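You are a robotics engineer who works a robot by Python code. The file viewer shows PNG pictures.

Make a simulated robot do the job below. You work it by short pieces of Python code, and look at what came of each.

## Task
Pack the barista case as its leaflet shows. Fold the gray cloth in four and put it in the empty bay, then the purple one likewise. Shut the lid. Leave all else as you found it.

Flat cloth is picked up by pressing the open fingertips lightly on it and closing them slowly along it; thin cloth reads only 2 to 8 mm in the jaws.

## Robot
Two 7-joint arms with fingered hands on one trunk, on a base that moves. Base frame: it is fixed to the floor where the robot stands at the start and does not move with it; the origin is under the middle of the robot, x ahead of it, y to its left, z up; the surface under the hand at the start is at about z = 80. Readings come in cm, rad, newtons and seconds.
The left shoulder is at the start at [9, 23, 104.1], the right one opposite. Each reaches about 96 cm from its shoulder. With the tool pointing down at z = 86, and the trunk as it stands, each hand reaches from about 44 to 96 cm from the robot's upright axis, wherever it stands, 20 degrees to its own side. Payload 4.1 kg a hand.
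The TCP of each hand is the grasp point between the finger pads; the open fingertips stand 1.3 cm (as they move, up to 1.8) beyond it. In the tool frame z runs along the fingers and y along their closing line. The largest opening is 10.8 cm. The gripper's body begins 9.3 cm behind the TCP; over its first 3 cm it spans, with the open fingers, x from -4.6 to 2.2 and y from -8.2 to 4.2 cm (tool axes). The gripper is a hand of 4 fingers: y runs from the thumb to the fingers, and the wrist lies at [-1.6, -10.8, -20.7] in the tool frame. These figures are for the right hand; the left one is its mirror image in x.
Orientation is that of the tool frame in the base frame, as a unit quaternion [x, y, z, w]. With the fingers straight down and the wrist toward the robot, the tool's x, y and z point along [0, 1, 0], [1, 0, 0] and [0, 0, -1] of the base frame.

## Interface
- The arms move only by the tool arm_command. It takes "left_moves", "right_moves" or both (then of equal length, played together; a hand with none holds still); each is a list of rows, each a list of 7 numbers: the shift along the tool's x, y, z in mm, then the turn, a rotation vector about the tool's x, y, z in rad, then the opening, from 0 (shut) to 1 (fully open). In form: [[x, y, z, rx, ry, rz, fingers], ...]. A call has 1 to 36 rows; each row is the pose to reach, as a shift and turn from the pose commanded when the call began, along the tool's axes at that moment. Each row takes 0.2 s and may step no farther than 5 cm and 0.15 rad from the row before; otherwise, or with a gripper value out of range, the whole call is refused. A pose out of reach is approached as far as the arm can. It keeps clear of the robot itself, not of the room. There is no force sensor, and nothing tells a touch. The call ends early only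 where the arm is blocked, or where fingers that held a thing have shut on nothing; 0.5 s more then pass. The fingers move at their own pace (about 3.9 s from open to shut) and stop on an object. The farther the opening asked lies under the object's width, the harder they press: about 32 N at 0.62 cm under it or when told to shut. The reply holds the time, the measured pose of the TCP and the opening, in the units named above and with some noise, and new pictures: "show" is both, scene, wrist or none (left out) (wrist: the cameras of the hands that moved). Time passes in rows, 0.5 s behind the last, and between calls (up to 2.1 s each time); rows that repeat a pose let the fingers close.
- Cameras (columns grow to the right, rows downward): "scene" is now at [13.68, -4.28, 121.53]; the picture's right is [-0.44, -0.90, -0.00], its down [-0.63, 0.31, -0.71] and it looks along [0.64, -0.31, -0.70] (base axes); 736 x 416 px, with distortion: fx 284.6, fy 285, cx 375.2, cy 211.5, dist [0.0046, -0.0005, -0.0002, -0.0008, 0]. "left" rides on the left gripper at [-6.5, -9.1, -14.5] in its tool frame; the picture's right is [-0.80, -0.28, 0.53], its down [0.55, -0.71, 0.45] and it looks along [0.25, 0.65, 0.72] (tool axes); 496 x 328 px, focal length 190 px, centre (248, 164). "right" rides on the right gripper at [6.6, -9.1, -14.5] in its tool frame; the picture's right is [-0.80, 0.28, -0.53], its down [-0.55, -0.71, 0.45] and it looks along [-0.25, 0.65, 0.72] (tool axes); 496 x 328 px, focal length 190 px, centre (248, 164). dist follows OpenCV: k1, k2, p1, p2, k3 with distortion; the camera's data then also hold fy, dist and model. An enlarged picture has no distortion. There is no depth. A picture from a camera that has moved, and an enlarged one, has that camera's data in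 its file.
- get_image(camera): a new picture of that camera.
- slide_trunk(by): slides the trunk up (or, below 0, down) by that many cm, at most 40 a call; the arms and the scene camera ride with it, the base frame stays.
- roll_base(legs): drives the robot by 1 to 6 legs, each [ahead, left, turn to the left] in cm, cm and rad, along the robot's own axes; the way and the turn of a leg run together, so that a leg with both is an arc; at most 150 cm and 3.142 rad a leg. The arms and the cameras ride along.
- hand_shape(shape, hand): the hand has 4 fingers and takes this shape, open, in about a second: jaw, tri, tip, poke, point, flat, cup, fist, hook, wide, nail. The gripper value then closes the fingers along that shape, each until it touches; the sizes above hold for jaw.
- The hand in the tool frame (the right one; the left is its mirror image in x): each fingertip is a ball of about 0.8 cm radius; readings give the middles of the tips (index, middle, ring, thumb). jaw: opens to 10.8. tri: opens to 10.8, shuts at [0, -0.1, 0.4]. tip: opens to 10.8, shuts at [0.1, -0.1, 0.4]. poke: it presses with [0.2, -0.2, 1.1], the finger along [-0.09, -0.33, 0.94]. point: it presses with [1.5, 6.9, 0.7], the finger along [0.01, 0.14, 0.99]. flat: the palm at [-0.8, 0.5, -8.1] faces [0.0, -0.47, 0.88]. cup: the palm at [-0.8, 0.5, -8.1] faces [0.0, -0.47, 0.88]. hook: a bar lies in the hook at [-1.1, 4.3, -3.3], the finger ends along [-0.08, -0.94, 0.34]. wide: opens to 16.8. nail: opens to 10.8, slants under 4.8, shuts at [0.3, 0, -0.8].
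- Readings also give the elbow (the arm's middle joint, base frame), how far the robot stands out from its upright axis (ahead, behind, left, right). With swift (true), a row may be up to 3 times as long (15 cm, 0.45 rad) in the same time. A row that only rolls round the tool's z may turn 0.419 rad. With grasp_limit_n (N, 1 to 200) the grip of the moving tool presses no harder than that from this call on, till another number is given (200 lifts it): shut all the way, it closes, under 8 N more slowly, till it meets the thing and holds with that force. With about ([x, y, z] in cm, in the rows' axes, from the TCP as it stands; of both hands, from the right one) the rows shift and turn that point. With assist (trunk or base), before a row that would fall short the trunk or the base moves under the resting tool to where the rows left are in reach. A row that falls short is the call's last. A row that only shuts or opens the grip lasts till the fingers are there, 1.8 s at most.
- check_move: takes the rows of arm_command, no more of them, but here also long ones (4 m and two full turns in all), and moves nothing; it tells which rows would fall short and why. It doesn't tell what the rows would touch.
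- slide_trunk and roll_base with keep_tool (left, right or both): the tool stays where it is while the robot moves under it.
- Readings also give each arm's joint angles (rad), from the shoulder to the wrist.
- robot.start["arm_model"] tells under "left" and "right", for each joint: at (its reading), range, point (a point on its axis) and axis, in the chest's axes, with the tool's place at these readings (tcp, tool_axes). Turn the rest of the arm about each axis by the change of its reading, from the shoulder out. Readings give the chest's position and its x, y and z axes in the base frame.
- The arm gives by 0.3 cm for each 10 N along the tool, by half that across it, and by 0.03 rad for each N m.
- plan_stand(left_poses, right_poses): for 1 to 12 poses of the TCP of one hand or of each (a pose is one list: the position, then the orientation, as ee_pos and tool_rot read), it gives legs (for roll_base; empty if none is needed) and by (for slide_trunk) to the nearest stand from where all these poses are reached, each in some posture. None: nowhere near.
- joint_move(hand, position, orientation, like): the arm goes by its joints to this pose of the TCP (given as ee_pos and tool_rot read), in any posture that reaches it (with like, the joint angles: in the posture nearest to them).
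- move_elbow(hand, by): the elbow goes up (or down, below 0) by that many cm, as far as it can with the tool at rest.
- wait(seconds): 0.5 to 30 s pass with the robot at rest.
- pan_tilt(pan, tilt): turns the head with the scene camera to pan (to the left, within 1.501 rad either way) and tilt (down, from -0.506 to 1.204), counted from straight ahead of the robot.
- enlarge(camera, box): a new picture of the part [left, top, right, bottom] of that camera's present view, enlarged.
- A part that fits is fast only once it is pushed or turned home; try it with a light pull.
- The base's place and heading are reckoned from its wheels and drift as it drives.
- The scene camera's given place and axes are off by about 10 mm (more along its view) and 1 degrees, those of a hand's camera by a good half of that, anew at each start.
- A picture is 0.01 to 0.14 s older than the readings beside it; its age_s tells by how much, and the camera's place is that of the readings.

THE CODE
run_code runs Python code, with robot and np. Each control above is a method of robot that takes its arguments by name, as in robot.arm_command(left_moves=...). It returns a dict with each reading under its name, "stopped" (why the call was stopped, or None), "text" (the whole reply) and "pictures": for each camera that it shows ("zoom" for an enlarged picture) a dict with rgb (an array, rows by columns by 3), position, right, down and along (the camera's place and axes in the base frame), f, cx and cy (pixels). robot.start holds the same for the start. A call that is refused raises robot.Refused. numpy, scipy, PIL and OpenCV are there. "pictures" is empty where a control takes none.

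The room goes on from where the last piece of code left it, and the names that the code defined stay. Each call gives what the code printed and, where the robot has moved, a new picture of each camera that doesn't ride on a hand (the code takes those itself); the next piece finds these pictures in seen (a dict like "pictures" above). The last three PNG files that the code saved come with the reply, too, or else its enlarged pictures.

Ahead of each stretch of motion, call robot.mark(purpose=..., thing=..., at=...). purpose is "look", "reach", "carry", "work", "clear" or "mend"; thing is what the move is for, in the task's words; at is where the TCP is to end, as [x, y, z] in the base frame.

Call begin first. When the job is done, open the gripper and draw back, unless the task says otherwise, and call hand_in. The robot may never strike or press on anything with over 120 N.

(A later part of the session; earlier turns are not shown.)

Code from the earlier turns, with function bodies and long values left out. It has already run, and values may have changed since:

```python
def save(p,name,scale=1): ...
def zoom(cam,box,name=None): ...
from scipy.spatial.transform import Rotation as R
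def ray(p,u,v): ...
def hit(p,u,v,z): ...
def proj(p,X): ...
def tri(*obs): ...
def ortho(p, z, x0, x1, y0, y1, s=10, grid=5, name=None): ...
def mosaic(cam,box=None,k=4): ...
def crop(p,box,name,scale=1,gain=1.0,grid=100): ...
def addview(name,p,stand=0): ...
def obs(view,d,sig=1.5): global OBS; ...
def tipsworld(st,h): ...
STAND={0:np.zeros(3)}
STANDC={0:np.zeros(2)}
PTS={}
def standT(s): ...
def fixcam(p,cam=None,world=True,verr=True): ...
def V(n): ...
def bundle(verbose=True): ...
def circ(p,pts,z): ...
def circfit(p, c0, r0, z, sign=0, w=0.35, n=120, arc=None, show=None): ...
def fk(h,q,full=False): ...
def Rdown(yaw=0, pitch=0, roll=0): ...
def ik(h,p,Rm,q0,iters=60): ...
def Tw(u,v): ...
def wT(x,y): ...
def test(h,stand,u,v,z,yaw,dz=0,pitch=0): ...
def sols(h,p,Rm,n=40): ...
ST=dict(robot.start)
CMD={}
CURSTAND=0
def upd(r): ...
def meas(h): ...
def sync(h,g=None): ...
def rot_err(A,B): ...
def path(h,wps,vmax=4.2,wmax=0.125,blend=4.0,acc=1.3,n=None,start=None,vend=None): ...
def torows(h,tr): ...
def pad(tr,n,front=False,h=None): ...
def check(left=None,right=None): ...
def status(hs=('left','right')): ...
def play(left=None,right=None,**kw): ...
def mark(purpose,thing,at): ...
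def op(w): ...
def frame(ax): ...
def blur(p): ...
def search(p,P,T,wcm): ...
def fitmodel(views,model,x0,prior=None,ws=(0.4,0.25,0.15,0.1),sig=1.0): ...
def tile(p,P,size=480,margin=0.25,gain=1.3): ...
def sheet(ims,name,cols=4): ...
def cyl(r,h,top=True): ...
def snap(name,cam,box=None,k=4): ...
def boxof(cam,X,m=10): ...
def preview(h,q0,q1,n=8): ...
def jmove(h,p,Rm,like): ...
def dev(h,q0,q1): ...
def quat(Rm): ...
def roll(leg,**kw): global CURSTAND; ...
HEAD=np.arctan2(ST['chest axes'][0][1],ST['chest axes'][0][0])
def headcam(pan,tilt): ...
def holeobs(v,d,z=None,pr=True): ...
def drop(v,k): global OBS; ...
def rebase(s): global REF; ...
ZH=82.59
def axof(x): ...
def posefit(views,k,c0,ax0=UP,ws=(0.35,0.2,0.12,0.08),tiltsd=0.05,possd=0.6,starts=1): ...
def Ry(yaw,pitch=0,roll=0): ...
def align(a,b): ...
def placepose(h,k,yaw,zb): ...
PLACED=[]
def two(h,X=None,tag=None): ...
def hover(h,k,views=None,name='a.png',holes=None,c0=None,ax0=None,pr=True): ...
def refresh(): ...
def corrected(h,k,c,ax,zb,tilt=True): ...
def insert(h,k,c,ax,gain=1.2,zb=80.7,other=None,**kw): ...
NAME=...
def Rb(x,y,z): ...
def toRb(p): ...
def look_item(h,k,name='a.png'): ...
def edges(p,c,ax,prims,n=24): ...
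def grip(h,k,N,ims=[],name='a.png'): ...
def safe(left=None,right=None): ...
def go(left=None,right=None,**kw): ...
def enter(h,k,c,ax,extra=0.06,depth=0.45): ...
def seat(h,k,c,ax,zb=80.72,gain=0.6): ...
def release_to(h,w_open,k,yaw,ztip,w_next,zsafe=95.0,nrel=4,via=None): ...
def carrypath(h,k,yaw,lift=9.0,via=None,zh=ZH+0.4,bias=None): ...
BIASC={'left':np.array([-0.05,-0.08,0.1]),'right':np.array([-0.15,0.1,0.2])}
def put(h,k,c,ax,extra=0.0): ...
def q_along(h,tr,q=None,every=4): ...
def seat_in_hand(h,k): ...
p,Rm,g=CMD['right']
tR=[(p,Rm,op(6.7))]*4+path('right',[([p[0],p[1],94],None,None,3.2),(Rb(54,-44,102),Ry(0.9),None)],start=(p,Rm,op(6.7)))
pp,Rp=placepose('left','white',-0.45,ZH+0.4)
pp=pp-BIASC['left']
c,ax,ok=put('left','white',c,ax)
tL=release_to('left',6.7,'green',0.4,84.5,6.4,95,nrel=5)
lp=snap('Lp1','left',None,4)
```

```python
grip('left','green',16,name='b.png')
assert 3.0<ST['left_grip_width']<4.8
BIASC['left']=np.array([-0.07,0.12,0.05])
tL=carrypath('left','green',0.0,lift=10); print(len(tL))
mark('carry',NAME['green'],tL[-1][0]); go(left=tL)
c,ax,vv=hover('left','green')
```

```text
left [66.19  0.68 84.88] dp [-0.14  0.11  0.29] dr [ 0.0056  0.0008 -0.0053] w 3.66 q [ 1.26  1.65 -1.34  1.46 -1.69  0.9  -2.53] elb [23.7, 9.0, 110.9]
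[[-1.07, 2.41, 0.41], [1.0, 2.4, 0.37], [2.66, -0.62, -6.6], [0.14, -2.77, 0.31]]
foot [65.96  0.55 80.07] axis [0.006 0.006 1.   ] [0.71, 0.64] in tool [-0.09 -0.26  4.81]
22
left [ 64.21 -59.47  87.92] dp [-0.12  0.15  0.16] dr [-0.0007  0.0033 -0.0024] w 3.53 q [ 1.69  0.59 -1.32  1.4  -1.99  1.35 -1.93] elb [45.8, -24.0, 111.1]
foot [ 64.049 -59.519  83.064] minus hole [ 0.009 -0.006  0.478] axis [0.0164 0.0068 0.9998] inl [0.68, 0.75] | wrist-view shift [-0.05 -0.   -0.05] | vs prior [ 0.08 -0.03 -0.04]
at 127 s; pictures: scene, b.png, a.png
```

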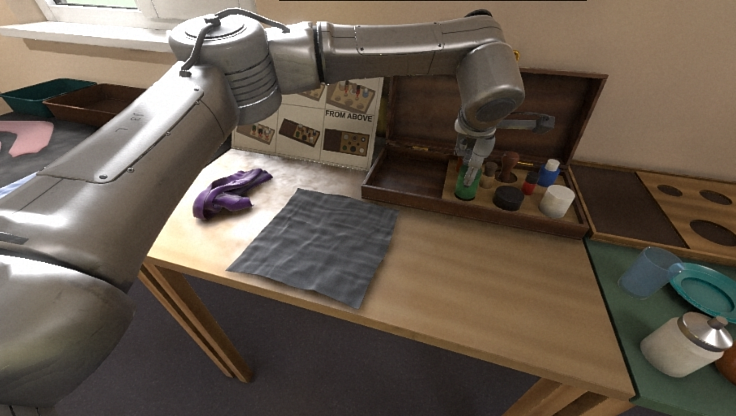

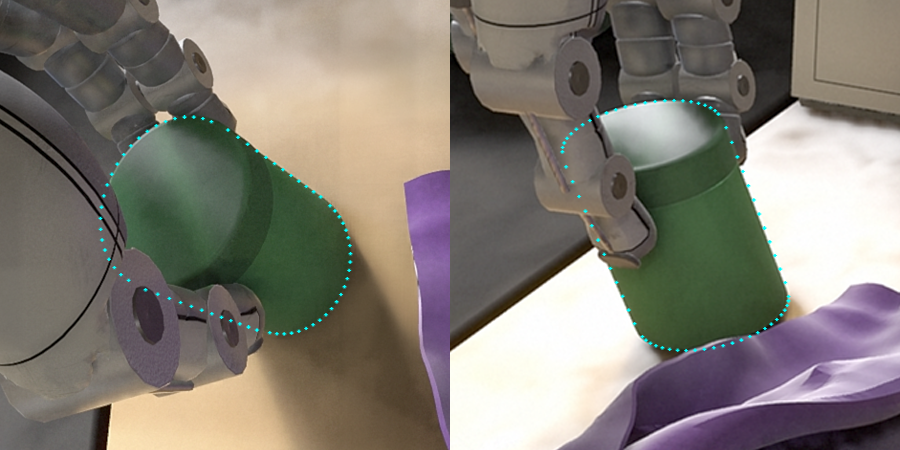

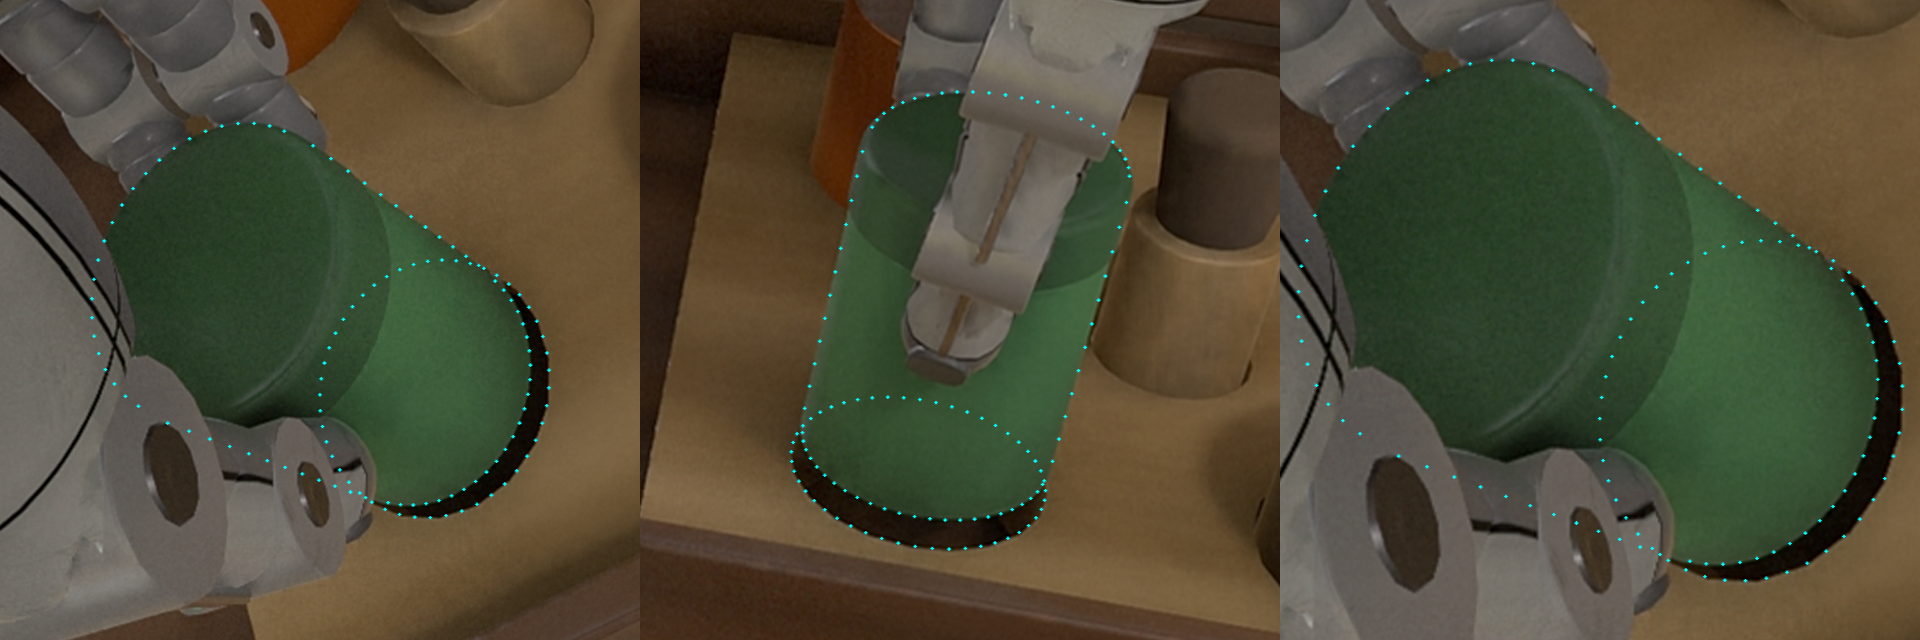

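```python
seat('left','green',c,ax,gain=0.3); c,ax,vv=hover('left','green')
print({k:(wT(*PTS[k][:2]).round(1),PTS[k][2].round(2)) for k in ['gfl','gfr','gnr','gnl','cfl','ins','lbr','lbl','ltl','ltop','h1','ltr','tcr']})
print(wT(*ST['robot x, y, heading'][:2]))
```

```text
left [ 64.15 -59.49  85.66] dp [-0.16  0.14  0.25] dr [ 0.0006  0.0018 -0.0024] w 3.56 q [ 1.67  0.58 -1.34  1.41 -2.01  1.32 -1.91] elb [46.0, -24.1, 110.0]
went down 2.26 of 2.34
foot [ 64.148 -59.486  80.718] minus hole [ 0.108  0.028 -1.868] axis [-0.0042 -0.0019  1.    ] inl [0.42, 0.63] | wrist-view shift [-0.07 -0.01 -0.04] | vs prior [ 0.15  0.05 -0.09]
{'gfl': (array([ 64.9, -12.7]), np.float64(80.63)), 'gfr': (array([ 64.6, -37.7]), np.float64(80.19)), 'gnr': (array([ 39.5, -36.9]), np.float64(80.6)), 'gnl': (array([ 39.8, -12. ]), np.float64(80.3)), 'cfl': (array([ 66.4, -28.2]), np.float64(83.68)), 'ins': (array([ 85.8, -46. ]), np.float64(82.59)), 'lbr': (array([ 77. , -26.8]), np.float64(80.57)), 'lbl': (array([77.1, 14.9]), np.float64(80.55)), 'ltl': (array([92.1, 15.1]), np.float64(106.42)), 'ltop': (array([ 92.1, -26.9]), np.float64(106.45)), 'h1': (array([ 86.8, -36. ]), np.float64(83.95)), 'ltr': (array([ 90.6, -73.7]), np.float64(104.17)), 'tcr': (array([ 38.7, -74.2]), np.float64(79.88))}
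[  2.32258337 -47.16922839]
at 128 s; pictures: scene, a.png
```

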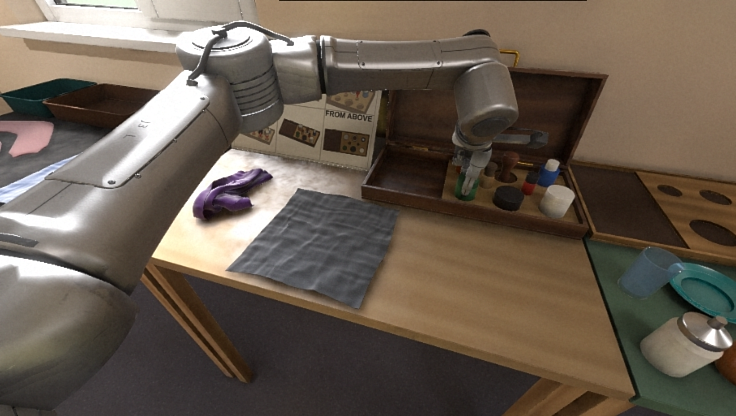

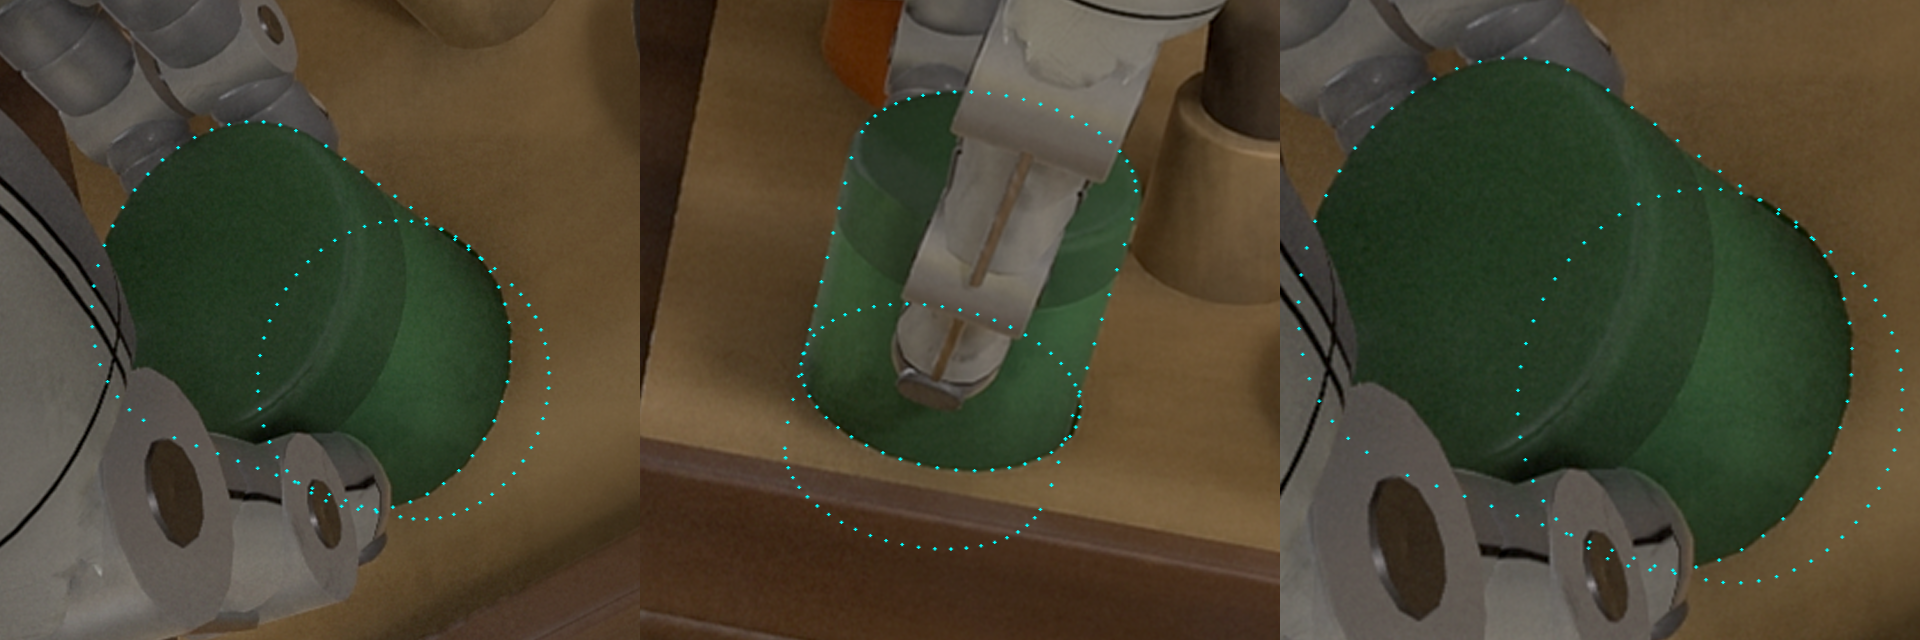

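```python
PLACED.append('green')
QA=[1.5,1.1,-1.3,1.7,-1.8,1.1,-2.3]; QB=[1.6,1.2,-1.4,1.9,1.3,-1.1,0.9]
def tst(h,q0,su,sv,dz,u,v,z,yaw,pitch=0):
    q,e=ik(h,np.array([u-su-0.3,v-sv,z-101.2-dz]),Rdown(yaw,pitch),q0,200); return q,e
poses=[('near corner',42,-35,81.2,0.3),('over',53,-35,92,0.3),('far corner',64,-36,82,0.3),('fold2 a',58,-14,81.5,1.5),('fold2 b',58,-36,82,1.5),('bay',82,-37.5,83,0),('bay high',78,-37.5,95,0),('hang',55,-25,112,0.5),('hang2',55,-15,100,1.2),('purple',58,-5,82,1.0),('lid',92,-50,108,0)]
for su,dz in [(-5,0),(-5,12),(-8,12)]:
    print('stand',su,'trunk',dz)
    for n,u,v,z,yaw in poses:
        a,ea=tst('right',QA,su,-24.5,dz,u,v,z,yaw); b,eb=tst('right',QB,su,-24.5,dz,u,v,z,yaw)
        print('  %-12s'%n,'A',a.round(2),round(ea,1),' B',b.round(2),round(eb,1))
    for n,u,v,z,yaw in [('near corner',42,-14,81.2,-0.3),('far',64,-14,82,-0.3),('purple',66,4,82,0),('hang',55,-15,115,-0.5),('bay',82,-37.5,83,0)]:
        a,ea=tst('left',QA,su,-24.5,dz,u,v,z,yaw); print('  L %-10s'%n,'A',a.round(2),round(ea,1))
```

```text
stand -5 trunk 0
  near corner  A [ 1.5   1.1  -1.33  2.33 -2.1   1.27 -1.76] 0.0  B [ 0.73  0.63 -0.7   2.47  0.67 -1.97  1.1 ] 4.2
  over         A [ 1.63  1.11 -1.26  1.92 -1.8   1.21 -2.19] 0.0  B [ 1.63  1.14 -1.39  2.31  1.14 -1.21  1.35] 0.0
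  far corner   A [ 1.47  0.96 -1.33  1.57 -1.89  1.   -2.39] 0.0  B [ 1.46  0.98 -1.47  1.95  0.98 -1.02  1.19] 0.0
  fold2 a      A [ 1.86  1.   -1.89  1.55 -1.41  0.42 -2.96] 27.7  B [ 1.54  0.57 -1.34  1.61  1.75 -0.87 -0.21] 0.0
  fold2 b      A [ 2.17  0.67 -2.49  1.51 -2.81 -0.7  -1.66] 0.0  B [ 1.43  1.03 -1.3   1.79  1.99 -0.93 -0.57] 0.0
  bay          A [ 1.53  0.57 -1.3   0.66 -1.8   1.   -2.66] 0.0  B [ 1.54  0.62 -1.48  1.12  1.19 -1.    0.98] 0.0
  bay high     A [ 1.68  0.71 -1.29  0.87 -1.76  1.18 -2.58] 0.0  B [ 1.69  0.75 -1.43  1.31  1.28 -1.17  1.01] 0.0
  hang         A [ 1.92  0.87 -1.14  1.44 -1.49  1.39 -2.57] 0.0  B [ 1.97  0.92 -1.22  1.87  1.62 -1.32  0.97] 0.0
  hang2        A [ 1.37  0.6  -0.59  1.37 -1.75  1.45 -2.96] 12.3  B [ 1.78  0.71 -1.21  1.77  1.73 -1.03  0.29] 0.0
  purple       A [ 1.62  0.36 -1.39  1.19 -1.57  0.85 -2.96] 0.1  B [ 1.61  0.39 -1.44  1.6   1.23 -0.86  0.69] 0.0
  lid          A [ 1.79  0.62 -1.37  0.24 -1.52  0.97 -2.96] 7.6  B [ 1.88  0.17 -1.3   0.07  1.75 -1.19 -0.21] 8.5
  L near corner A [ 1.51  1.08 -1.33  2.33 -2.1   1.28 -1.76] 0.0
  L far        A [ 1.48  0.93 -1.33  1.57 -1.9   1.02 -2.37] 0.0
  L purple     A [ 1.4   1.2  -1.33  1.53 -1.87  0.99 -2.37] 0.0
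  L hang       A [ 1.9   1.04 -1.12  1.45 -1.41  1.44 -2.72] 0.0
  L bay        A [ 1.65 -0.05 -0.3   0.11 -2.82  0.96 -2.64] 2.7
stand -5 trunk 12
  near corner  A [ 1.27  0.98 -1.44  2.29 -2.44  1.24 -1.68] 0.0  B [ 1.47  0.97 -2.07  2.47  0.25 -1.17  1.98] 0.0
  over         A [ 1.46  1.04 -1.35  1.97 -2.05  1.1  -2.05] 0.0  B [ 1.4   1.06 -1.5   2.3   0.79 -1.16  1.46] 0.0
  far corner   A [ 1.32  0.87 -1.4   1.53 -2.08  0.86 -2.3 ] 0.0  B [ 1.26  0.89 -1.54  1.85  0.72 -0.93  1.27] 0.0
  fold2 a      A [ 2.02  0.1  -2.5   1.16 -2.45 -0.58 -1.66] 0.0  B [ 1.42  0.5  -1.49  1.54  1.66 -0.7  -0.26] 0.0
  fold2 b      A [ 1.96  0.56 -2.53  1.42 -2.64 -0.62 -1.9 ] 0.0  B [ 1.3   0.95 -1.42  1.74  1.88 -0.77 -0.64] 0.0
  bay          A [ 1.38  0.48 -1.31  0.58 -1.86  0.83 -2.66] 0.0  B [ 1.38  0.53 -1.53  1.02  1.05 -0.85  1.05] 0.0
  bay high     A [ 1.52  0.69 -1.33  0.95 -1.86  1.03 -2.48] 0.0  B [ 1.52  0.72 -1.48  1.36  1.11 -1.04  1.14] 0.0
  hang         A [ 1.76  0.89 -1.2   1.66 -1.64  1.25 -2.42] 0.0  B [ 1.79  0.93 -1.31  2.07  1.37 -1.2   1.13] 0.0
  hang2        A [ 1.59  0.81 -1.36  1.5  -1.47  0.86 -2.96] 14.2  B [ 1.62  0.69 -1.35  1.87  1.48 -0.87  0.39] 0.0
  purple       A [ 1.54  0.29 -1.59  1.12 -1.57  0.63 -2.96] 0.1  B [ 1.44  0.31 -1.55  1.52  1.03 -0.74  0.75] 0.0
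  lid          A [ 1.65  0.6  -1.35  0.28 -1.56  0.89 -2.96] 5.9  B [ 1.74  0.15 -1.3   0.08  1.74 -1.11 -0.22] 30.6
  L near corner A [ 1.28  0.97 -1.44  2.29 -2.43  1.25 -1.68] 0.0
  L far        A [ 1.33  0.85 -1.4   1.52 -2.09  0.88 -2.28] 0.0
  L purple     A [ 1.25  1.11 -1.39  1.49 -2.05  0.83 -2.26] 0.0
  L hang       A [ 1.73  1.09 -1.17  1.69 -1.53  1.25 -2.59] 0.0
  L bay        A [ 1.49 -0.1  -0.4   0.1  -2.82  0.78 -2.57] 3.5
stand -8 trunk 12
  near corner  A [ 1.29  0.99 -1.44  2.2  -2.4   1.17 -1.75] 0.0  B [ 1.13  1.   -1.62  2.41  0.38 -1.27  1.62] 0.0
  over         A [ 1.46  1.02 -1.35  1.87 -2.02  1.06 -2.13] 0.0  B [ 1.4   1.04 -1.5   2.21  0.83 -1.12  1.4 ] 0.0
  far corner   A [ 1.32  0.83 -1.39  1.4  -2.01  0.83 -2.41] 0.0  B [ 1.28  0.85 -1.53  1.74  0.78 -0.88  1.2 ] 0.0
  fold2 a      A [ 1.97  0.08 -2.53  1.02 -2.51 -0.66 -1.59] 0.0  B [ 1.42  0.45 -1.44  1.4   1.75 -0.75 -0.4 ] 0.0
  fold2 b      A [ 1.92  0.52 -2.52  1.29 -2.68 -0.7  -1.84] 0.0  B [ 1.3   0.89 -1.38  1.61  1.93 -0.83 -0.72] 0.0
  bay          A [ 1.41  0.3  -1.24  0.17 -1.73  0.78 -2.96] 0.2  B [ 1.4   0.39 -1.52  0.73  1.2  -0.8   0.84] 0.0
  bay high     A [ 1.53  0.6  -1.31  0.74 -1.82  1.01 -2.61] 0.0  B [ 1.53  0.65 -1.48  1.19  1.16 -1.01  1.03] 0.0
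  hang         A [ 1.75  0.86 -1.21  1.55 -1.64  1.23 -2.5 ] 0.0  B [ 1.78  0.9  -1.31  1.97  1.38 -1.18  1.06] 0.0
  hang2        A [ 1.67  0.85 -1.53  1.42 -1.34  0.74 -2.96] 14.4  B [ 1.62  0.66 -1.34  1.75  1.55 -0.88  0.28] 0.0
  purple       A [ 1.59  0.27 -1.72  1.02 -1.44  0.54 -2.96] 2.3  B [ 1.46  0.28 -1.55  1.4   1.13 -0.71  0.62] 0.0
  lid          A [ 1.66  0.49 -1.38  0.09 -1.52  0.83 -2.96] 7.5  B [ 1.68 -0.04 -1.09  0.07  1.74 -1.31 -0.47] 54.2
  L near corner A [ 1.29  0.98 -1.44  2.19 -2.4   1.18 -1.75] 0.0
  L far        A [ 1.33  0.8  -1.39  1.39 -2.03  0.85 -2.39] 0.0
  L purple     A [ 1.25  1.05 -1.38  1.36 -1.99  0.81 -2.36] 0.0
  L hang       A [ 1.73  1.05 -1.18  1.58 -1.53  1.24 -2.66] 0.0
  L bay        A [ 1.48 -0.08 -0.39  0.1  -2.82  0.71 -2.58] 5.5
at 128 s; pictures: none, as the robot has not moved
```

```python
p,Rm,g=CMD['left']
tL=[(p,Rm,op(5.7))]*4+path('left',[([p[0],p[1],93],None,None,3.2),(Rb(56,14,93),Ry(-0.2),None)],start=(p,Rm,op(5.7)))
mark('clear',NAME['green'],tL[-1][0]); go(left=tL)
sP=snap('Spacked','scene',[430,135,600,240],5); save(sP,'a.png')
def trunk(by,**kw):
    m0={h:meas(h) for h in CMD}; r=upd(robot.slide_trunk(by=float(by),**kw))
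    for h in CMD: CMD[h][0]=CMD[h][0]+meas(h)[0]-m0[h][0]
    print(ST['chest position']); status()
def roll(leg,**kw):
    global CURSTAND,HEAD
    m0={h:meas(h) for h in CMD}; a0=np.arctan2(ST['chest axes'][0][1],ST['chest axes'][0][0])
    r=upd(robot.roll_base(legs=[[float(x) for x in leg]],**kw)); HEAD=np.arctan2(ST['chest axes'][0][1],ST['chest axes'][0][0])
    for h in CMD:
        p,Rm=meas(h)
        if kw.get('keep_tool') in(h,'both'): CMD[h][0]=p+CMD[h][0]-m0[h][0]
        else:
            Rz=R.from_rotvec([0,0,HEAD-a0]).as_matrix(); CMD[h]=[p+Rz@(CMD[h][0]-m0[h][0]),Rz@CMD[h][1],CMD[h][2]]
    n=max(STAND)+1; Rz,t=standT(CURSTAND); c=np.array(ST['robot x, y, heading'][:2],float)
    STANDC[n]=c; STAND[n]=np.r_[(Rz@np.r_[c,0]+t)[:2]-c,STAND[CURSTAND][2]]; CURSTAND=n
    print(ST['robot x, y, heading'],wT(*c),HEAD,ST['stands out']); status(); return r
mark('reach','gray cloth',np.r_[Tw(47.5,-10.5),105])
trunk(12)
roll([-10.8,22.5,0]);
```

```text
left [ 53.41 -40.24  93.26] dp [-0.09  0.17  0.26] dr [0.0016 0.0012 0.0011] w 5.71 q [ 1.62  1.21 -1.2   2.02 -1.79  1.29 -2.1 ] elb [37.1, -2.5, 114.1]
[-3.5, -47.43, 113.32]
left [ 53.44 -40.32 105.15] dp [-0.09  0.17  0.26] dr [0.0033 0.0023 0.0011] w 5.71 q [ 1.62  1.21 -1.21  2.02 -1.79  1.29 -2.1 ] elb [37.2, -2.5, 126.2]
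right [ 43.98 -97.63 114.04] dp [-0.06  0.08  0.14] dr [-0.0008 -0.0018  0.0034] w 6.83 q [ 0.98  1.67 -0.65  1.48 -0.96  1.39  2.4 ] elb [6.3, -109.2, 122.1]
[-11.75, -23.65, -0.124] [ -8.57001905 -24.97878647] -0.1288575130841553 [63.0, 29.0, 57.0, 67.0]
left [ 45.49 -16.74 105.25] dp [-0.09  0.17  0.26] dr [0.0005 0.0028 0.0024] w 5.71 q [ 1.62  1.21 -1.21  2.02 -1.79  1.29 -2.1 ] elb [29.2, 20.9, 126.3]
right [ 36.04 -74.05 114.23] dp [-0.06  0.08  0.14] dr [-0.0034 -0.0029  0.0031] w 6.83 q [ 0.98  1.67 -0.65  1.49 -0.97  1.39  2.4 ] elb [-1.6, -85.7, 122.2]
at 137 s; pictures: scene, a.png
```

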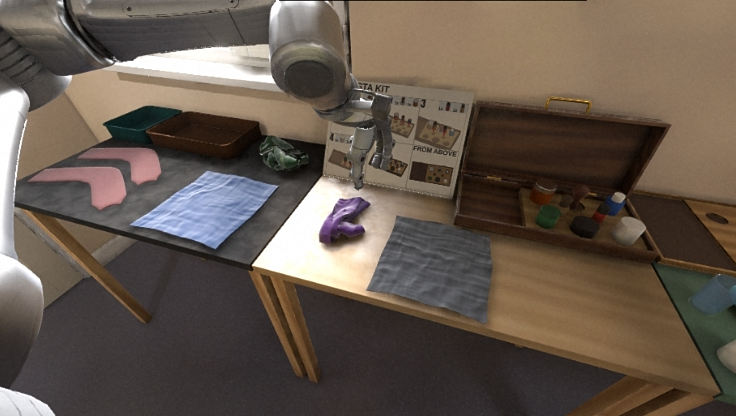

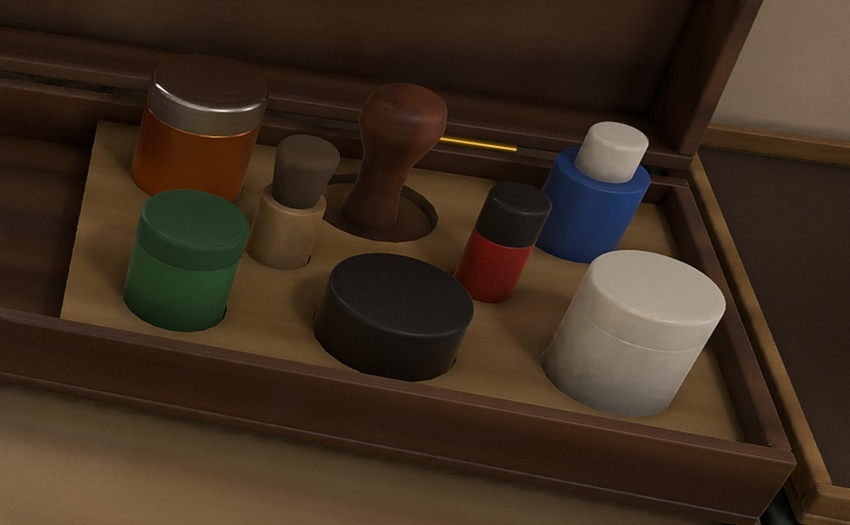

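```python
def ikw(h,p,Rm,q0):
    Cx=np.array(ST['chest axes']).T; cp=np.array(ST['chest position']); return ik(h,Cx.T@(np.array(p)-cp),Cx.T@Rm,q0,200)
q=np.array(ST['right_joint angles']); CANDS=[]
for pb,yaw in [((54,-18,100),0.3),((54,-22,100),0.3),((56,-22,104),0.0),((54,-18,98),0.0)]:
    for q0 in ([1.5,1.2,-1.4,2.2,1.0,-1.1,1.3],[1.9,1.2,-1.9,2.2,0.9,-0.9,1.4],QA):
        qq,e=ikw('right',Rb(*pb),Ry(yaw),q0); CANDS.append((pb,yaw,qq)); d_=dev('right',q,qq); print(pb,yaw,qq.round(2),round(e,1),[float(a) for a in d_],d_[1]+12)
```

```text
(54, -18, 100) 0.3 [ 1.29  1.31 -1.16  2.47  1.04 -1.25  1.26] 0.0 [26.2, 88.1, 1.01] 100.1
(54, -18, 100) 0.3 [ 1.89  1.36 -1.92  2.47  0.95 -0.9   1.46] 0.0 [23.7, 88.1, 0.84] 100.1
(54, -18, 100) 0.3 [ 1.51  1.33 -1.27  2.11 -1.83  1.11 -2.21] 0.0 [9.0, 88.1, 1.13] 100.1
(54, -22, 100) 0.3 [ 1.45  1.47 -1.4   2.47  1.05 -1.06  1.23] 0.0 [25.1, 88.1, 0.94] 100.1
(54, -22, 100) 0.3 [ 1.88  1.47 -1.94  2.47  0.98 -0.86  1.34] 0.0 [23.7, 88.1, 0.82] 100.1
(54, -22, 100) 0.3 [ 1.47  1.43 -1.26  2.1  -1.78  1.04 -2.33] 0.0 [8.8, 88.1, 1.15] 100.1
(56, -22, 104) 0.0 [ 1.56  1.39 -1.37  2.43  1.13 -1.3   1.49] 0.0 [27.3, 92.1, 1.03] 104.1
(56, -22, 104) 0.0 [ 1.99  1.4  -1.9   2.43  1.1  -1.07  1.59] 0.0 [25.8, 92.1, 0.92] 104.1
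(56, -22, 104) 0.0 [ 1.6   1.36 -1.27  2.05 -1.82  1.28 -2.02] 0.0 [7.6, 92.1, 1.09] 104.1
(54, -18, 98) 0.0 [ 0.92  0.96 -0.73  2.47  0.86 -1.84  1.38] 0.0 [28.3, 86.0, 1.17] 98.0
(54, -18, 98) 0.0 [ 2.22  1.15 -2.39  2.47  0.78 -0.87  2.03] 0.0 [23.3, 86.1, 0.75] 98.1
(54, -18, 98) 0.0 [ 1.55  1.24 -1.32  2.15 -1.97  1.3  -1.8 ] 0.0 [8.0, 86.1, 1.03] 98.1
at 137 s; pictures: none, as the robot has not moved
```

```python
for pb,yaw in [((92.5,-13,86),0.1),((93.5,-13,86),0.1),((94.5,-13,86),0.1),((96,-13,86),0.1)]:
    a,ea=ikw('right',Rb(*pb),Ry(yaw),QA); b,eb=ikw('right',Rb(*pb),Ry(yaw),QB)
    print(pb,'A',a.round(2),round(ea,1),'B',b.round(2),round(eb,1))
    print('   ',robot.check_move(right_moves=torows('right',[(Rb(*pb),Ry(yaw),0.6)]))['text'].split('\n')[0])
# where does the present posture get a nearly straight wrist?
for pb,yaw in [((52,-40,92),0.5),((50,-35,90),0.7),((50,-30,90),0.9),((55,-30,90),0.8)]:
    tr=path('right',[(Rb(*pb),Ry(yaw),None)]); print(pb,yaw); q_along('right',tr,every=99)
    try: safe(right=tr)
    except Exception as e: print(str(e)[:200])
```

```text
(92.5, -13, 86) A [ 1.45  0.35 -1.4   0.25 -1.56  0.73 -2.96] 2.3 B [ 1.49  0.2  -1.56  0.26  1.62 -0.76  0.33] 0.8
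    right hand would fall short: row 1 (row 1: joint 3, 7 at its end (1 is at the shoulder); short by 2.1 cm and 0.035 rad; the last pose is in reach with the trunk moved by -5.0 cm; with assist the robot looks for a place from which the rows are in reach)
(93.5, -13, 86) A [ 1.45  0.34 -1.41  0.22 -1.56  0.71 -2.96] 2.9 B [ 1.48  0.17 -1.57  0.19  1.7  -0.77  0.26] 2.7
    right hand would fall short: row 1 (row 1: the arm is stretched; short by 3.5 cm and 0.052 rad; no clear posture reaches the last pose from here; it does with the base 10.0 cm ahead and 0.0 to the left; it does with the tool turned by [-0.017, -0.524, 0.0] rad about the base axes; with assist the robot looks for a place from which the rows are in reach)
(94.5, -13, 86) A [ 1.45  0.33 -1.42  0.2  -1.54  0.68 -2.96] 3.6 B [ 1.49  0.13 -1.52  0.11  1.63 -0.71  0.24] 8.2
    right hand would fall short: row 1 (row 1: joint 5 at its end (1 is at the shoulder); short by 4.7 cm and 0.07 rad; no clear posture reaches the last pose from here; it does with the base 10.0 cm ahead and 0.0 to the left; with assist the robot looks for a place from which the rows are in reach)
(96, -13, 86) A [ 1.46  0.33 -1.68  0.2  -1.28  0.62 -2.96] 4.7 B [ 1.48  0.12 -1.45  0.14  1.64 -0.72  0.17] 12.8
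    right hand would fall short: row 1 (row 1: the arm is stretched; short by 7.0 cm and 0.105 rad; no clear posture reaches the last pose from here; it does with the base 10.0 cm ahead and 0.0 to the left; with assist the robot looks for a place from which the rows are in reach)
(52, -40, 92) 0.5
    [ 52. -40.  92.] [ 0.64  1.74 -0.84  1.89 -1.32  0.66  2.93] 0.0 [ 14. -61.   7.]
(50, -35, 90) 0.7
    [ 50. -35.  90.] [ 0.62  1.67 -0.83  1.96 -1.33  0.68  2.81] 0.0 [ 16. -61.   5.]
(50, -30, 90) 0.9
    [ 50. -30.  90.] [ 0.69  1.54 -0.83  1.97 -1.34  0.78  2.72] 0.0 [ 19. -60.   2.]
(55, -30, 90) 0.8
    [ 55. -30.  90.] [ 0.79  1.45 -0.86  1.85 -1.42  0.83  2.83] 0.0 [ 22. -59.   0.]
at 137 s; pictures: scene
```

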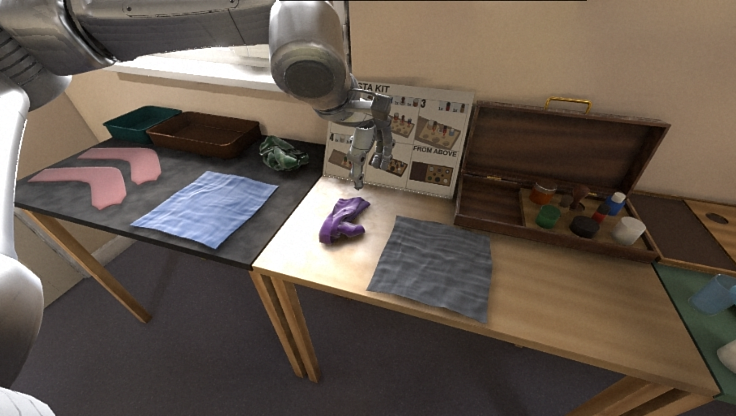

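```python
QP=[1.3,0.8,-0.95,0.9,-1.4,1.1,2.6]
for pb,yaw in [((91,-13,86),0.1),((91.5,-13,86),0.0),((90,-13,86),0.35),((89,-13,86),0.6),((91.5,-13,86),-0.3)]:
    a,ea=ikw('right',Rb(*pb),Ry(yaw),QA); b,eb=ikw('right',Rb(*pb),Ry(yaw),QB); c_,ec=ikw('right',Rb(*pb),Ry(yaw),QP)
    print(pb,yaw,'A',a.round(2),round(ea,1),'B',b.round(2),round(eb,1),'P',round(ec,1))
    print('   ',robot.check_move(right_moves=torows('right',[(Rb(*pb),Ry(yaw),0.6)]))['text'].split('\n')[0][:260])
```

```text
(91, -13, 86) 0.1 A [ 1.45  0.38 -1.4   0.3  -1.57  0.76 -2.96] 1.3 B [ 1.45  0.37 -1.48  0.64  1.33 -0.8   0.61] 0.0 P 1.1
    right hand would fall short: row 1 (row 1: joint 3, 7 at its end (1 is at the shoulder); short by 2.3 cm and 0.052 rad; another posture of the arm reaches the last pose; with assist the robot looks for a place from which the rows are in reach)
(91.5, -13, 86) 0.0 A [ 1.42  0.29 -0.75  0.17 -2.21  0.84 -2.96] 0.9 B [ 1.46  0.32 -1.49  0.55  1.31 -0.82  0.69] 0.0 P 3.3
    right hand would fall short: row 1 (row 1: joint 3, 7 at its end (1 is at the shoulder); short by 9.3 cm and 0.157 rad; another posture of the arm reaches the last pose; with assist the robot looks for a place from which the rows are in reach)
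(90, -13, 86) 0.35 A [ 1.49  0.56 -1.77  0.52 -1.24  0.62 -2.96] 8.4 B [ 1.44  0.43 -1.43  0.69  1.49 -0.76  0.26] 0.0 P 0.1
    every row is in reach
(89, -13, 86) 0.6 A [ 1.44  0.61 -1.55  0.76 -1.5   0.59 -2.96] 8.7 B [ 1.44  0.42 -1.34  0.6   1.71 -0.81 -0.2 ] 0.0 P 0.2
    every row is in reach
(91.5, -13, 86) -0.3 A [ 1.45  0.21 -0.34  0.11 -2.82  0.91 -2.62] 0.9 B [ 1.53  0.18 -1.87  0.37  1.56 -0.85  0.98] 0.1 P 9.8
    right hand would fall short: row 1 (row 1: joint 5, 7 at its end (1 is at the shoulder); short by 19.8 cm and 0.436 rad; another posture of the arm reaches the last pose; with assist the robot looks for a place from which the rows are in reach)
at 137 s; pictures: scene
```

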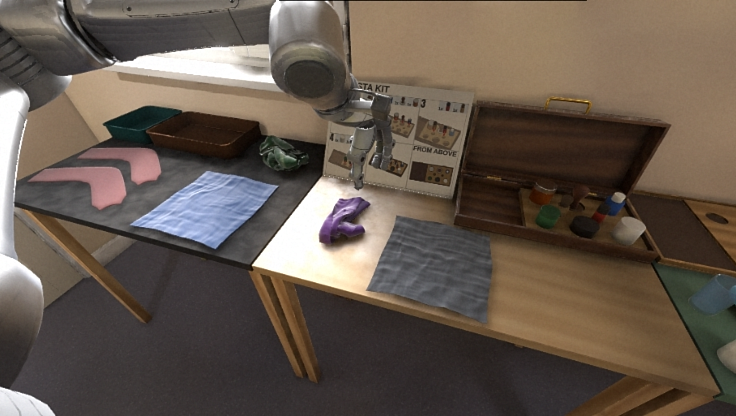

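```python
mark('reach','gray cloth',Rb(54,-18,94))
go(right=path('right',[(Rb(51,-38,94),Ry(0.75),op(5))]))
q=np.array(ST['right_joint angles']); CANDS=[]
for pb,yaw in [((55,-18,93),0.3),((56,-22,93),0.4)]:
    for q0 in ([1.5,1.2,-1.6,2.2,0.9,-1.0,1.3],[1.9,1.2,-2.1,2.2,0.8,-0.7,1.4]):
        qq,e=ikw('right',Rb(*pb),Ry(yaw),q0); d_=dev('right',q,qq); CANDS.append((d_[0],pb,yaw,qq)); print(pb,yaw,qq.round(2),round(e,1),[float(a) for a in d_],d_[1]+12)
```

```text
right [ 33.96 -67.94  94.02] dp [ 0.02 -0.05  0.02] dr [-0.0036 -0.0026  0.0054] w 5.08 q [ 0.6   1.72 -0.76  1.89 -1.13  0.76  2.6 ] elb [-5.2, -86.4, 119.9]
(55, -18, 93) 0.3 [ 1.44  1.3  -1.6   2.43  0.77 -1.04  1.42] 0.0 [15.5, 81.1, 0.74] 93.1
(55, -18, 93) 0.3 [ 1.81  1.27 -2.09  2.41  0.66 -0.83  1.64] 0.0 [12.5, 81.1, 0.65] 93.1
(56, -22, 93) 0.4 [ 1.42  1.41 -1.61  2.38  0.84 -0.86  1.2 ] 0.0 [14.8, 81.1, 0.68] 93.1
(56, -22, 93) 0.4 [ 1.82  1.37 -2.14  2.36  0.7  -0.66  1.41] 0.0 [11.8, 81.1, 0.59] 93.1
at 139 s; pictures: scene
```

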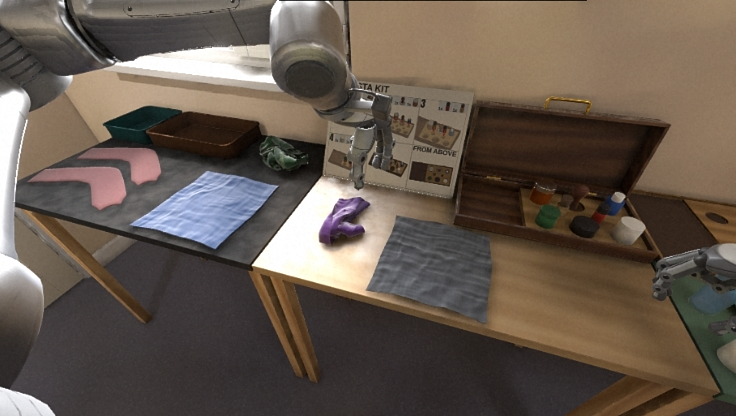

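```python
for d_,pb,yaw,qq in [CANDS[2],CANDS[3],CANDS[1]]:
    mark('reach','gray cloth',Rb(*pb))
    try: jmove('right',Rb(*pb),Ry(yaw),qq); break
    except robot.Refused as e: print(pb,e)
```

```text
right [ 40.96 -52.57  93.  ] dp [0.   0.09 0.  ] dr [ 0.0056  0.0008 -0.0045] w 5.08 q [ 1.38  1.41 -1.56  2.4   0.85 -0.89  1.2 ] elb [9.4, -83.0, 121.2]
at 142 s; pictures: scene
```

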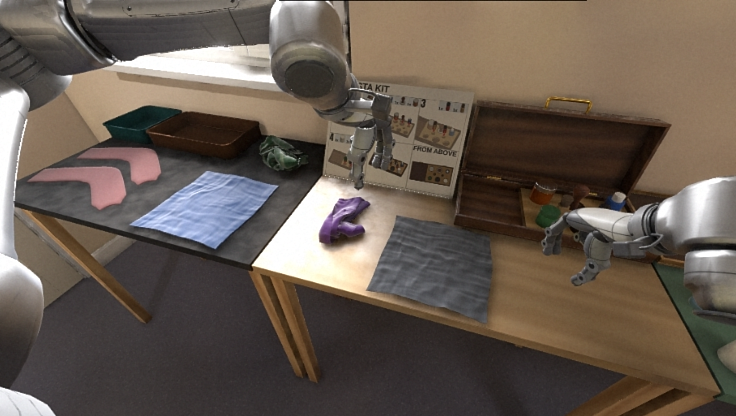

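```python
s=snap('Sg','scene',[300,80,680,335],5); l=snap('Lg','left',None,4); r_=snap('Rg','right',None,4)
for v in ['Sg','Lg','Rg']:
    print(v,{k:proj(V(v),PTS[k]).round().tolist() for k in ['gfl','gfr','gnl','gnr','ins','lbr','ibr','bB','bA','cB','rm','h1','h2','cfl']})
crop(s,[0,0,1900,1275],'a.png',gain=1.2); crop(l,[0,0,1984,1312],'b.png',gain=1.2); crop(r_,[0,0,1984,1312],'c.png',gain=1.2);
```

```text
Sg {'gfl': [484.0, 676.0], 'gfr': [951.0, 781.0], 'gnl': [332.0, 1052.0], 'gnr': [939.0, 1216.0], 'ins': [1105.0, 539.0], 'lbr': [761.0, 594.0], 'ibr': [750.0, 580.0], 'bB': [530.0, 540.0], 'bA': [322.0, 503.0], 'cB': [567.0, 324.0], 'rm': [796.0, 358.0], 'h1': [937.0, 484.0], 'h2': [1006.0, 495.0], 'cfl': [781.0, 672.0]}
Lg {'gfl': [1096.0, 702.0], 'gfr': [1414.0, 431.0], 'gnl': [1402.0, 1101.0], 'gnr': [1947.0, 708.0], 'ins': [1271.0, 220.0], 'lbr': [1155.0, 467.0], 'ibr': [1140.0, 467.0], 'bB': [1004.0, 593.0], 'bA': [875.0, 713.0], 'cB': [878.0, 461.0], 'rm': [1020.0, 321.0], 'h1': [1156.0, 300.0], 'h2': [1196.0, 261.0], 'cfl': [1255.0, 493.0]}
Rg {'gfl': [663.0, 170.0], 'gfr': [951.0, 546.0], 'gnl': [-92.0, 156.0], 'gnr': [392.0, 815.0], 'ins': [1237.0, 517.0], 'lbr': [968.0, 342.0], 'ibr': [969.0, 325.0], 'bB': [838.0, 163.0], 'bA': [707.0, 3.0], 'cB': [991.0, -14.0], 'rm': [1135.0, 160.0], 'h1': [1163.0, 387.0], 'h2': [1201.0, 433.0], 'cfl': [890.0, 349.0]}
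at 142 s; pictures: a.png, b.png, c.png
```

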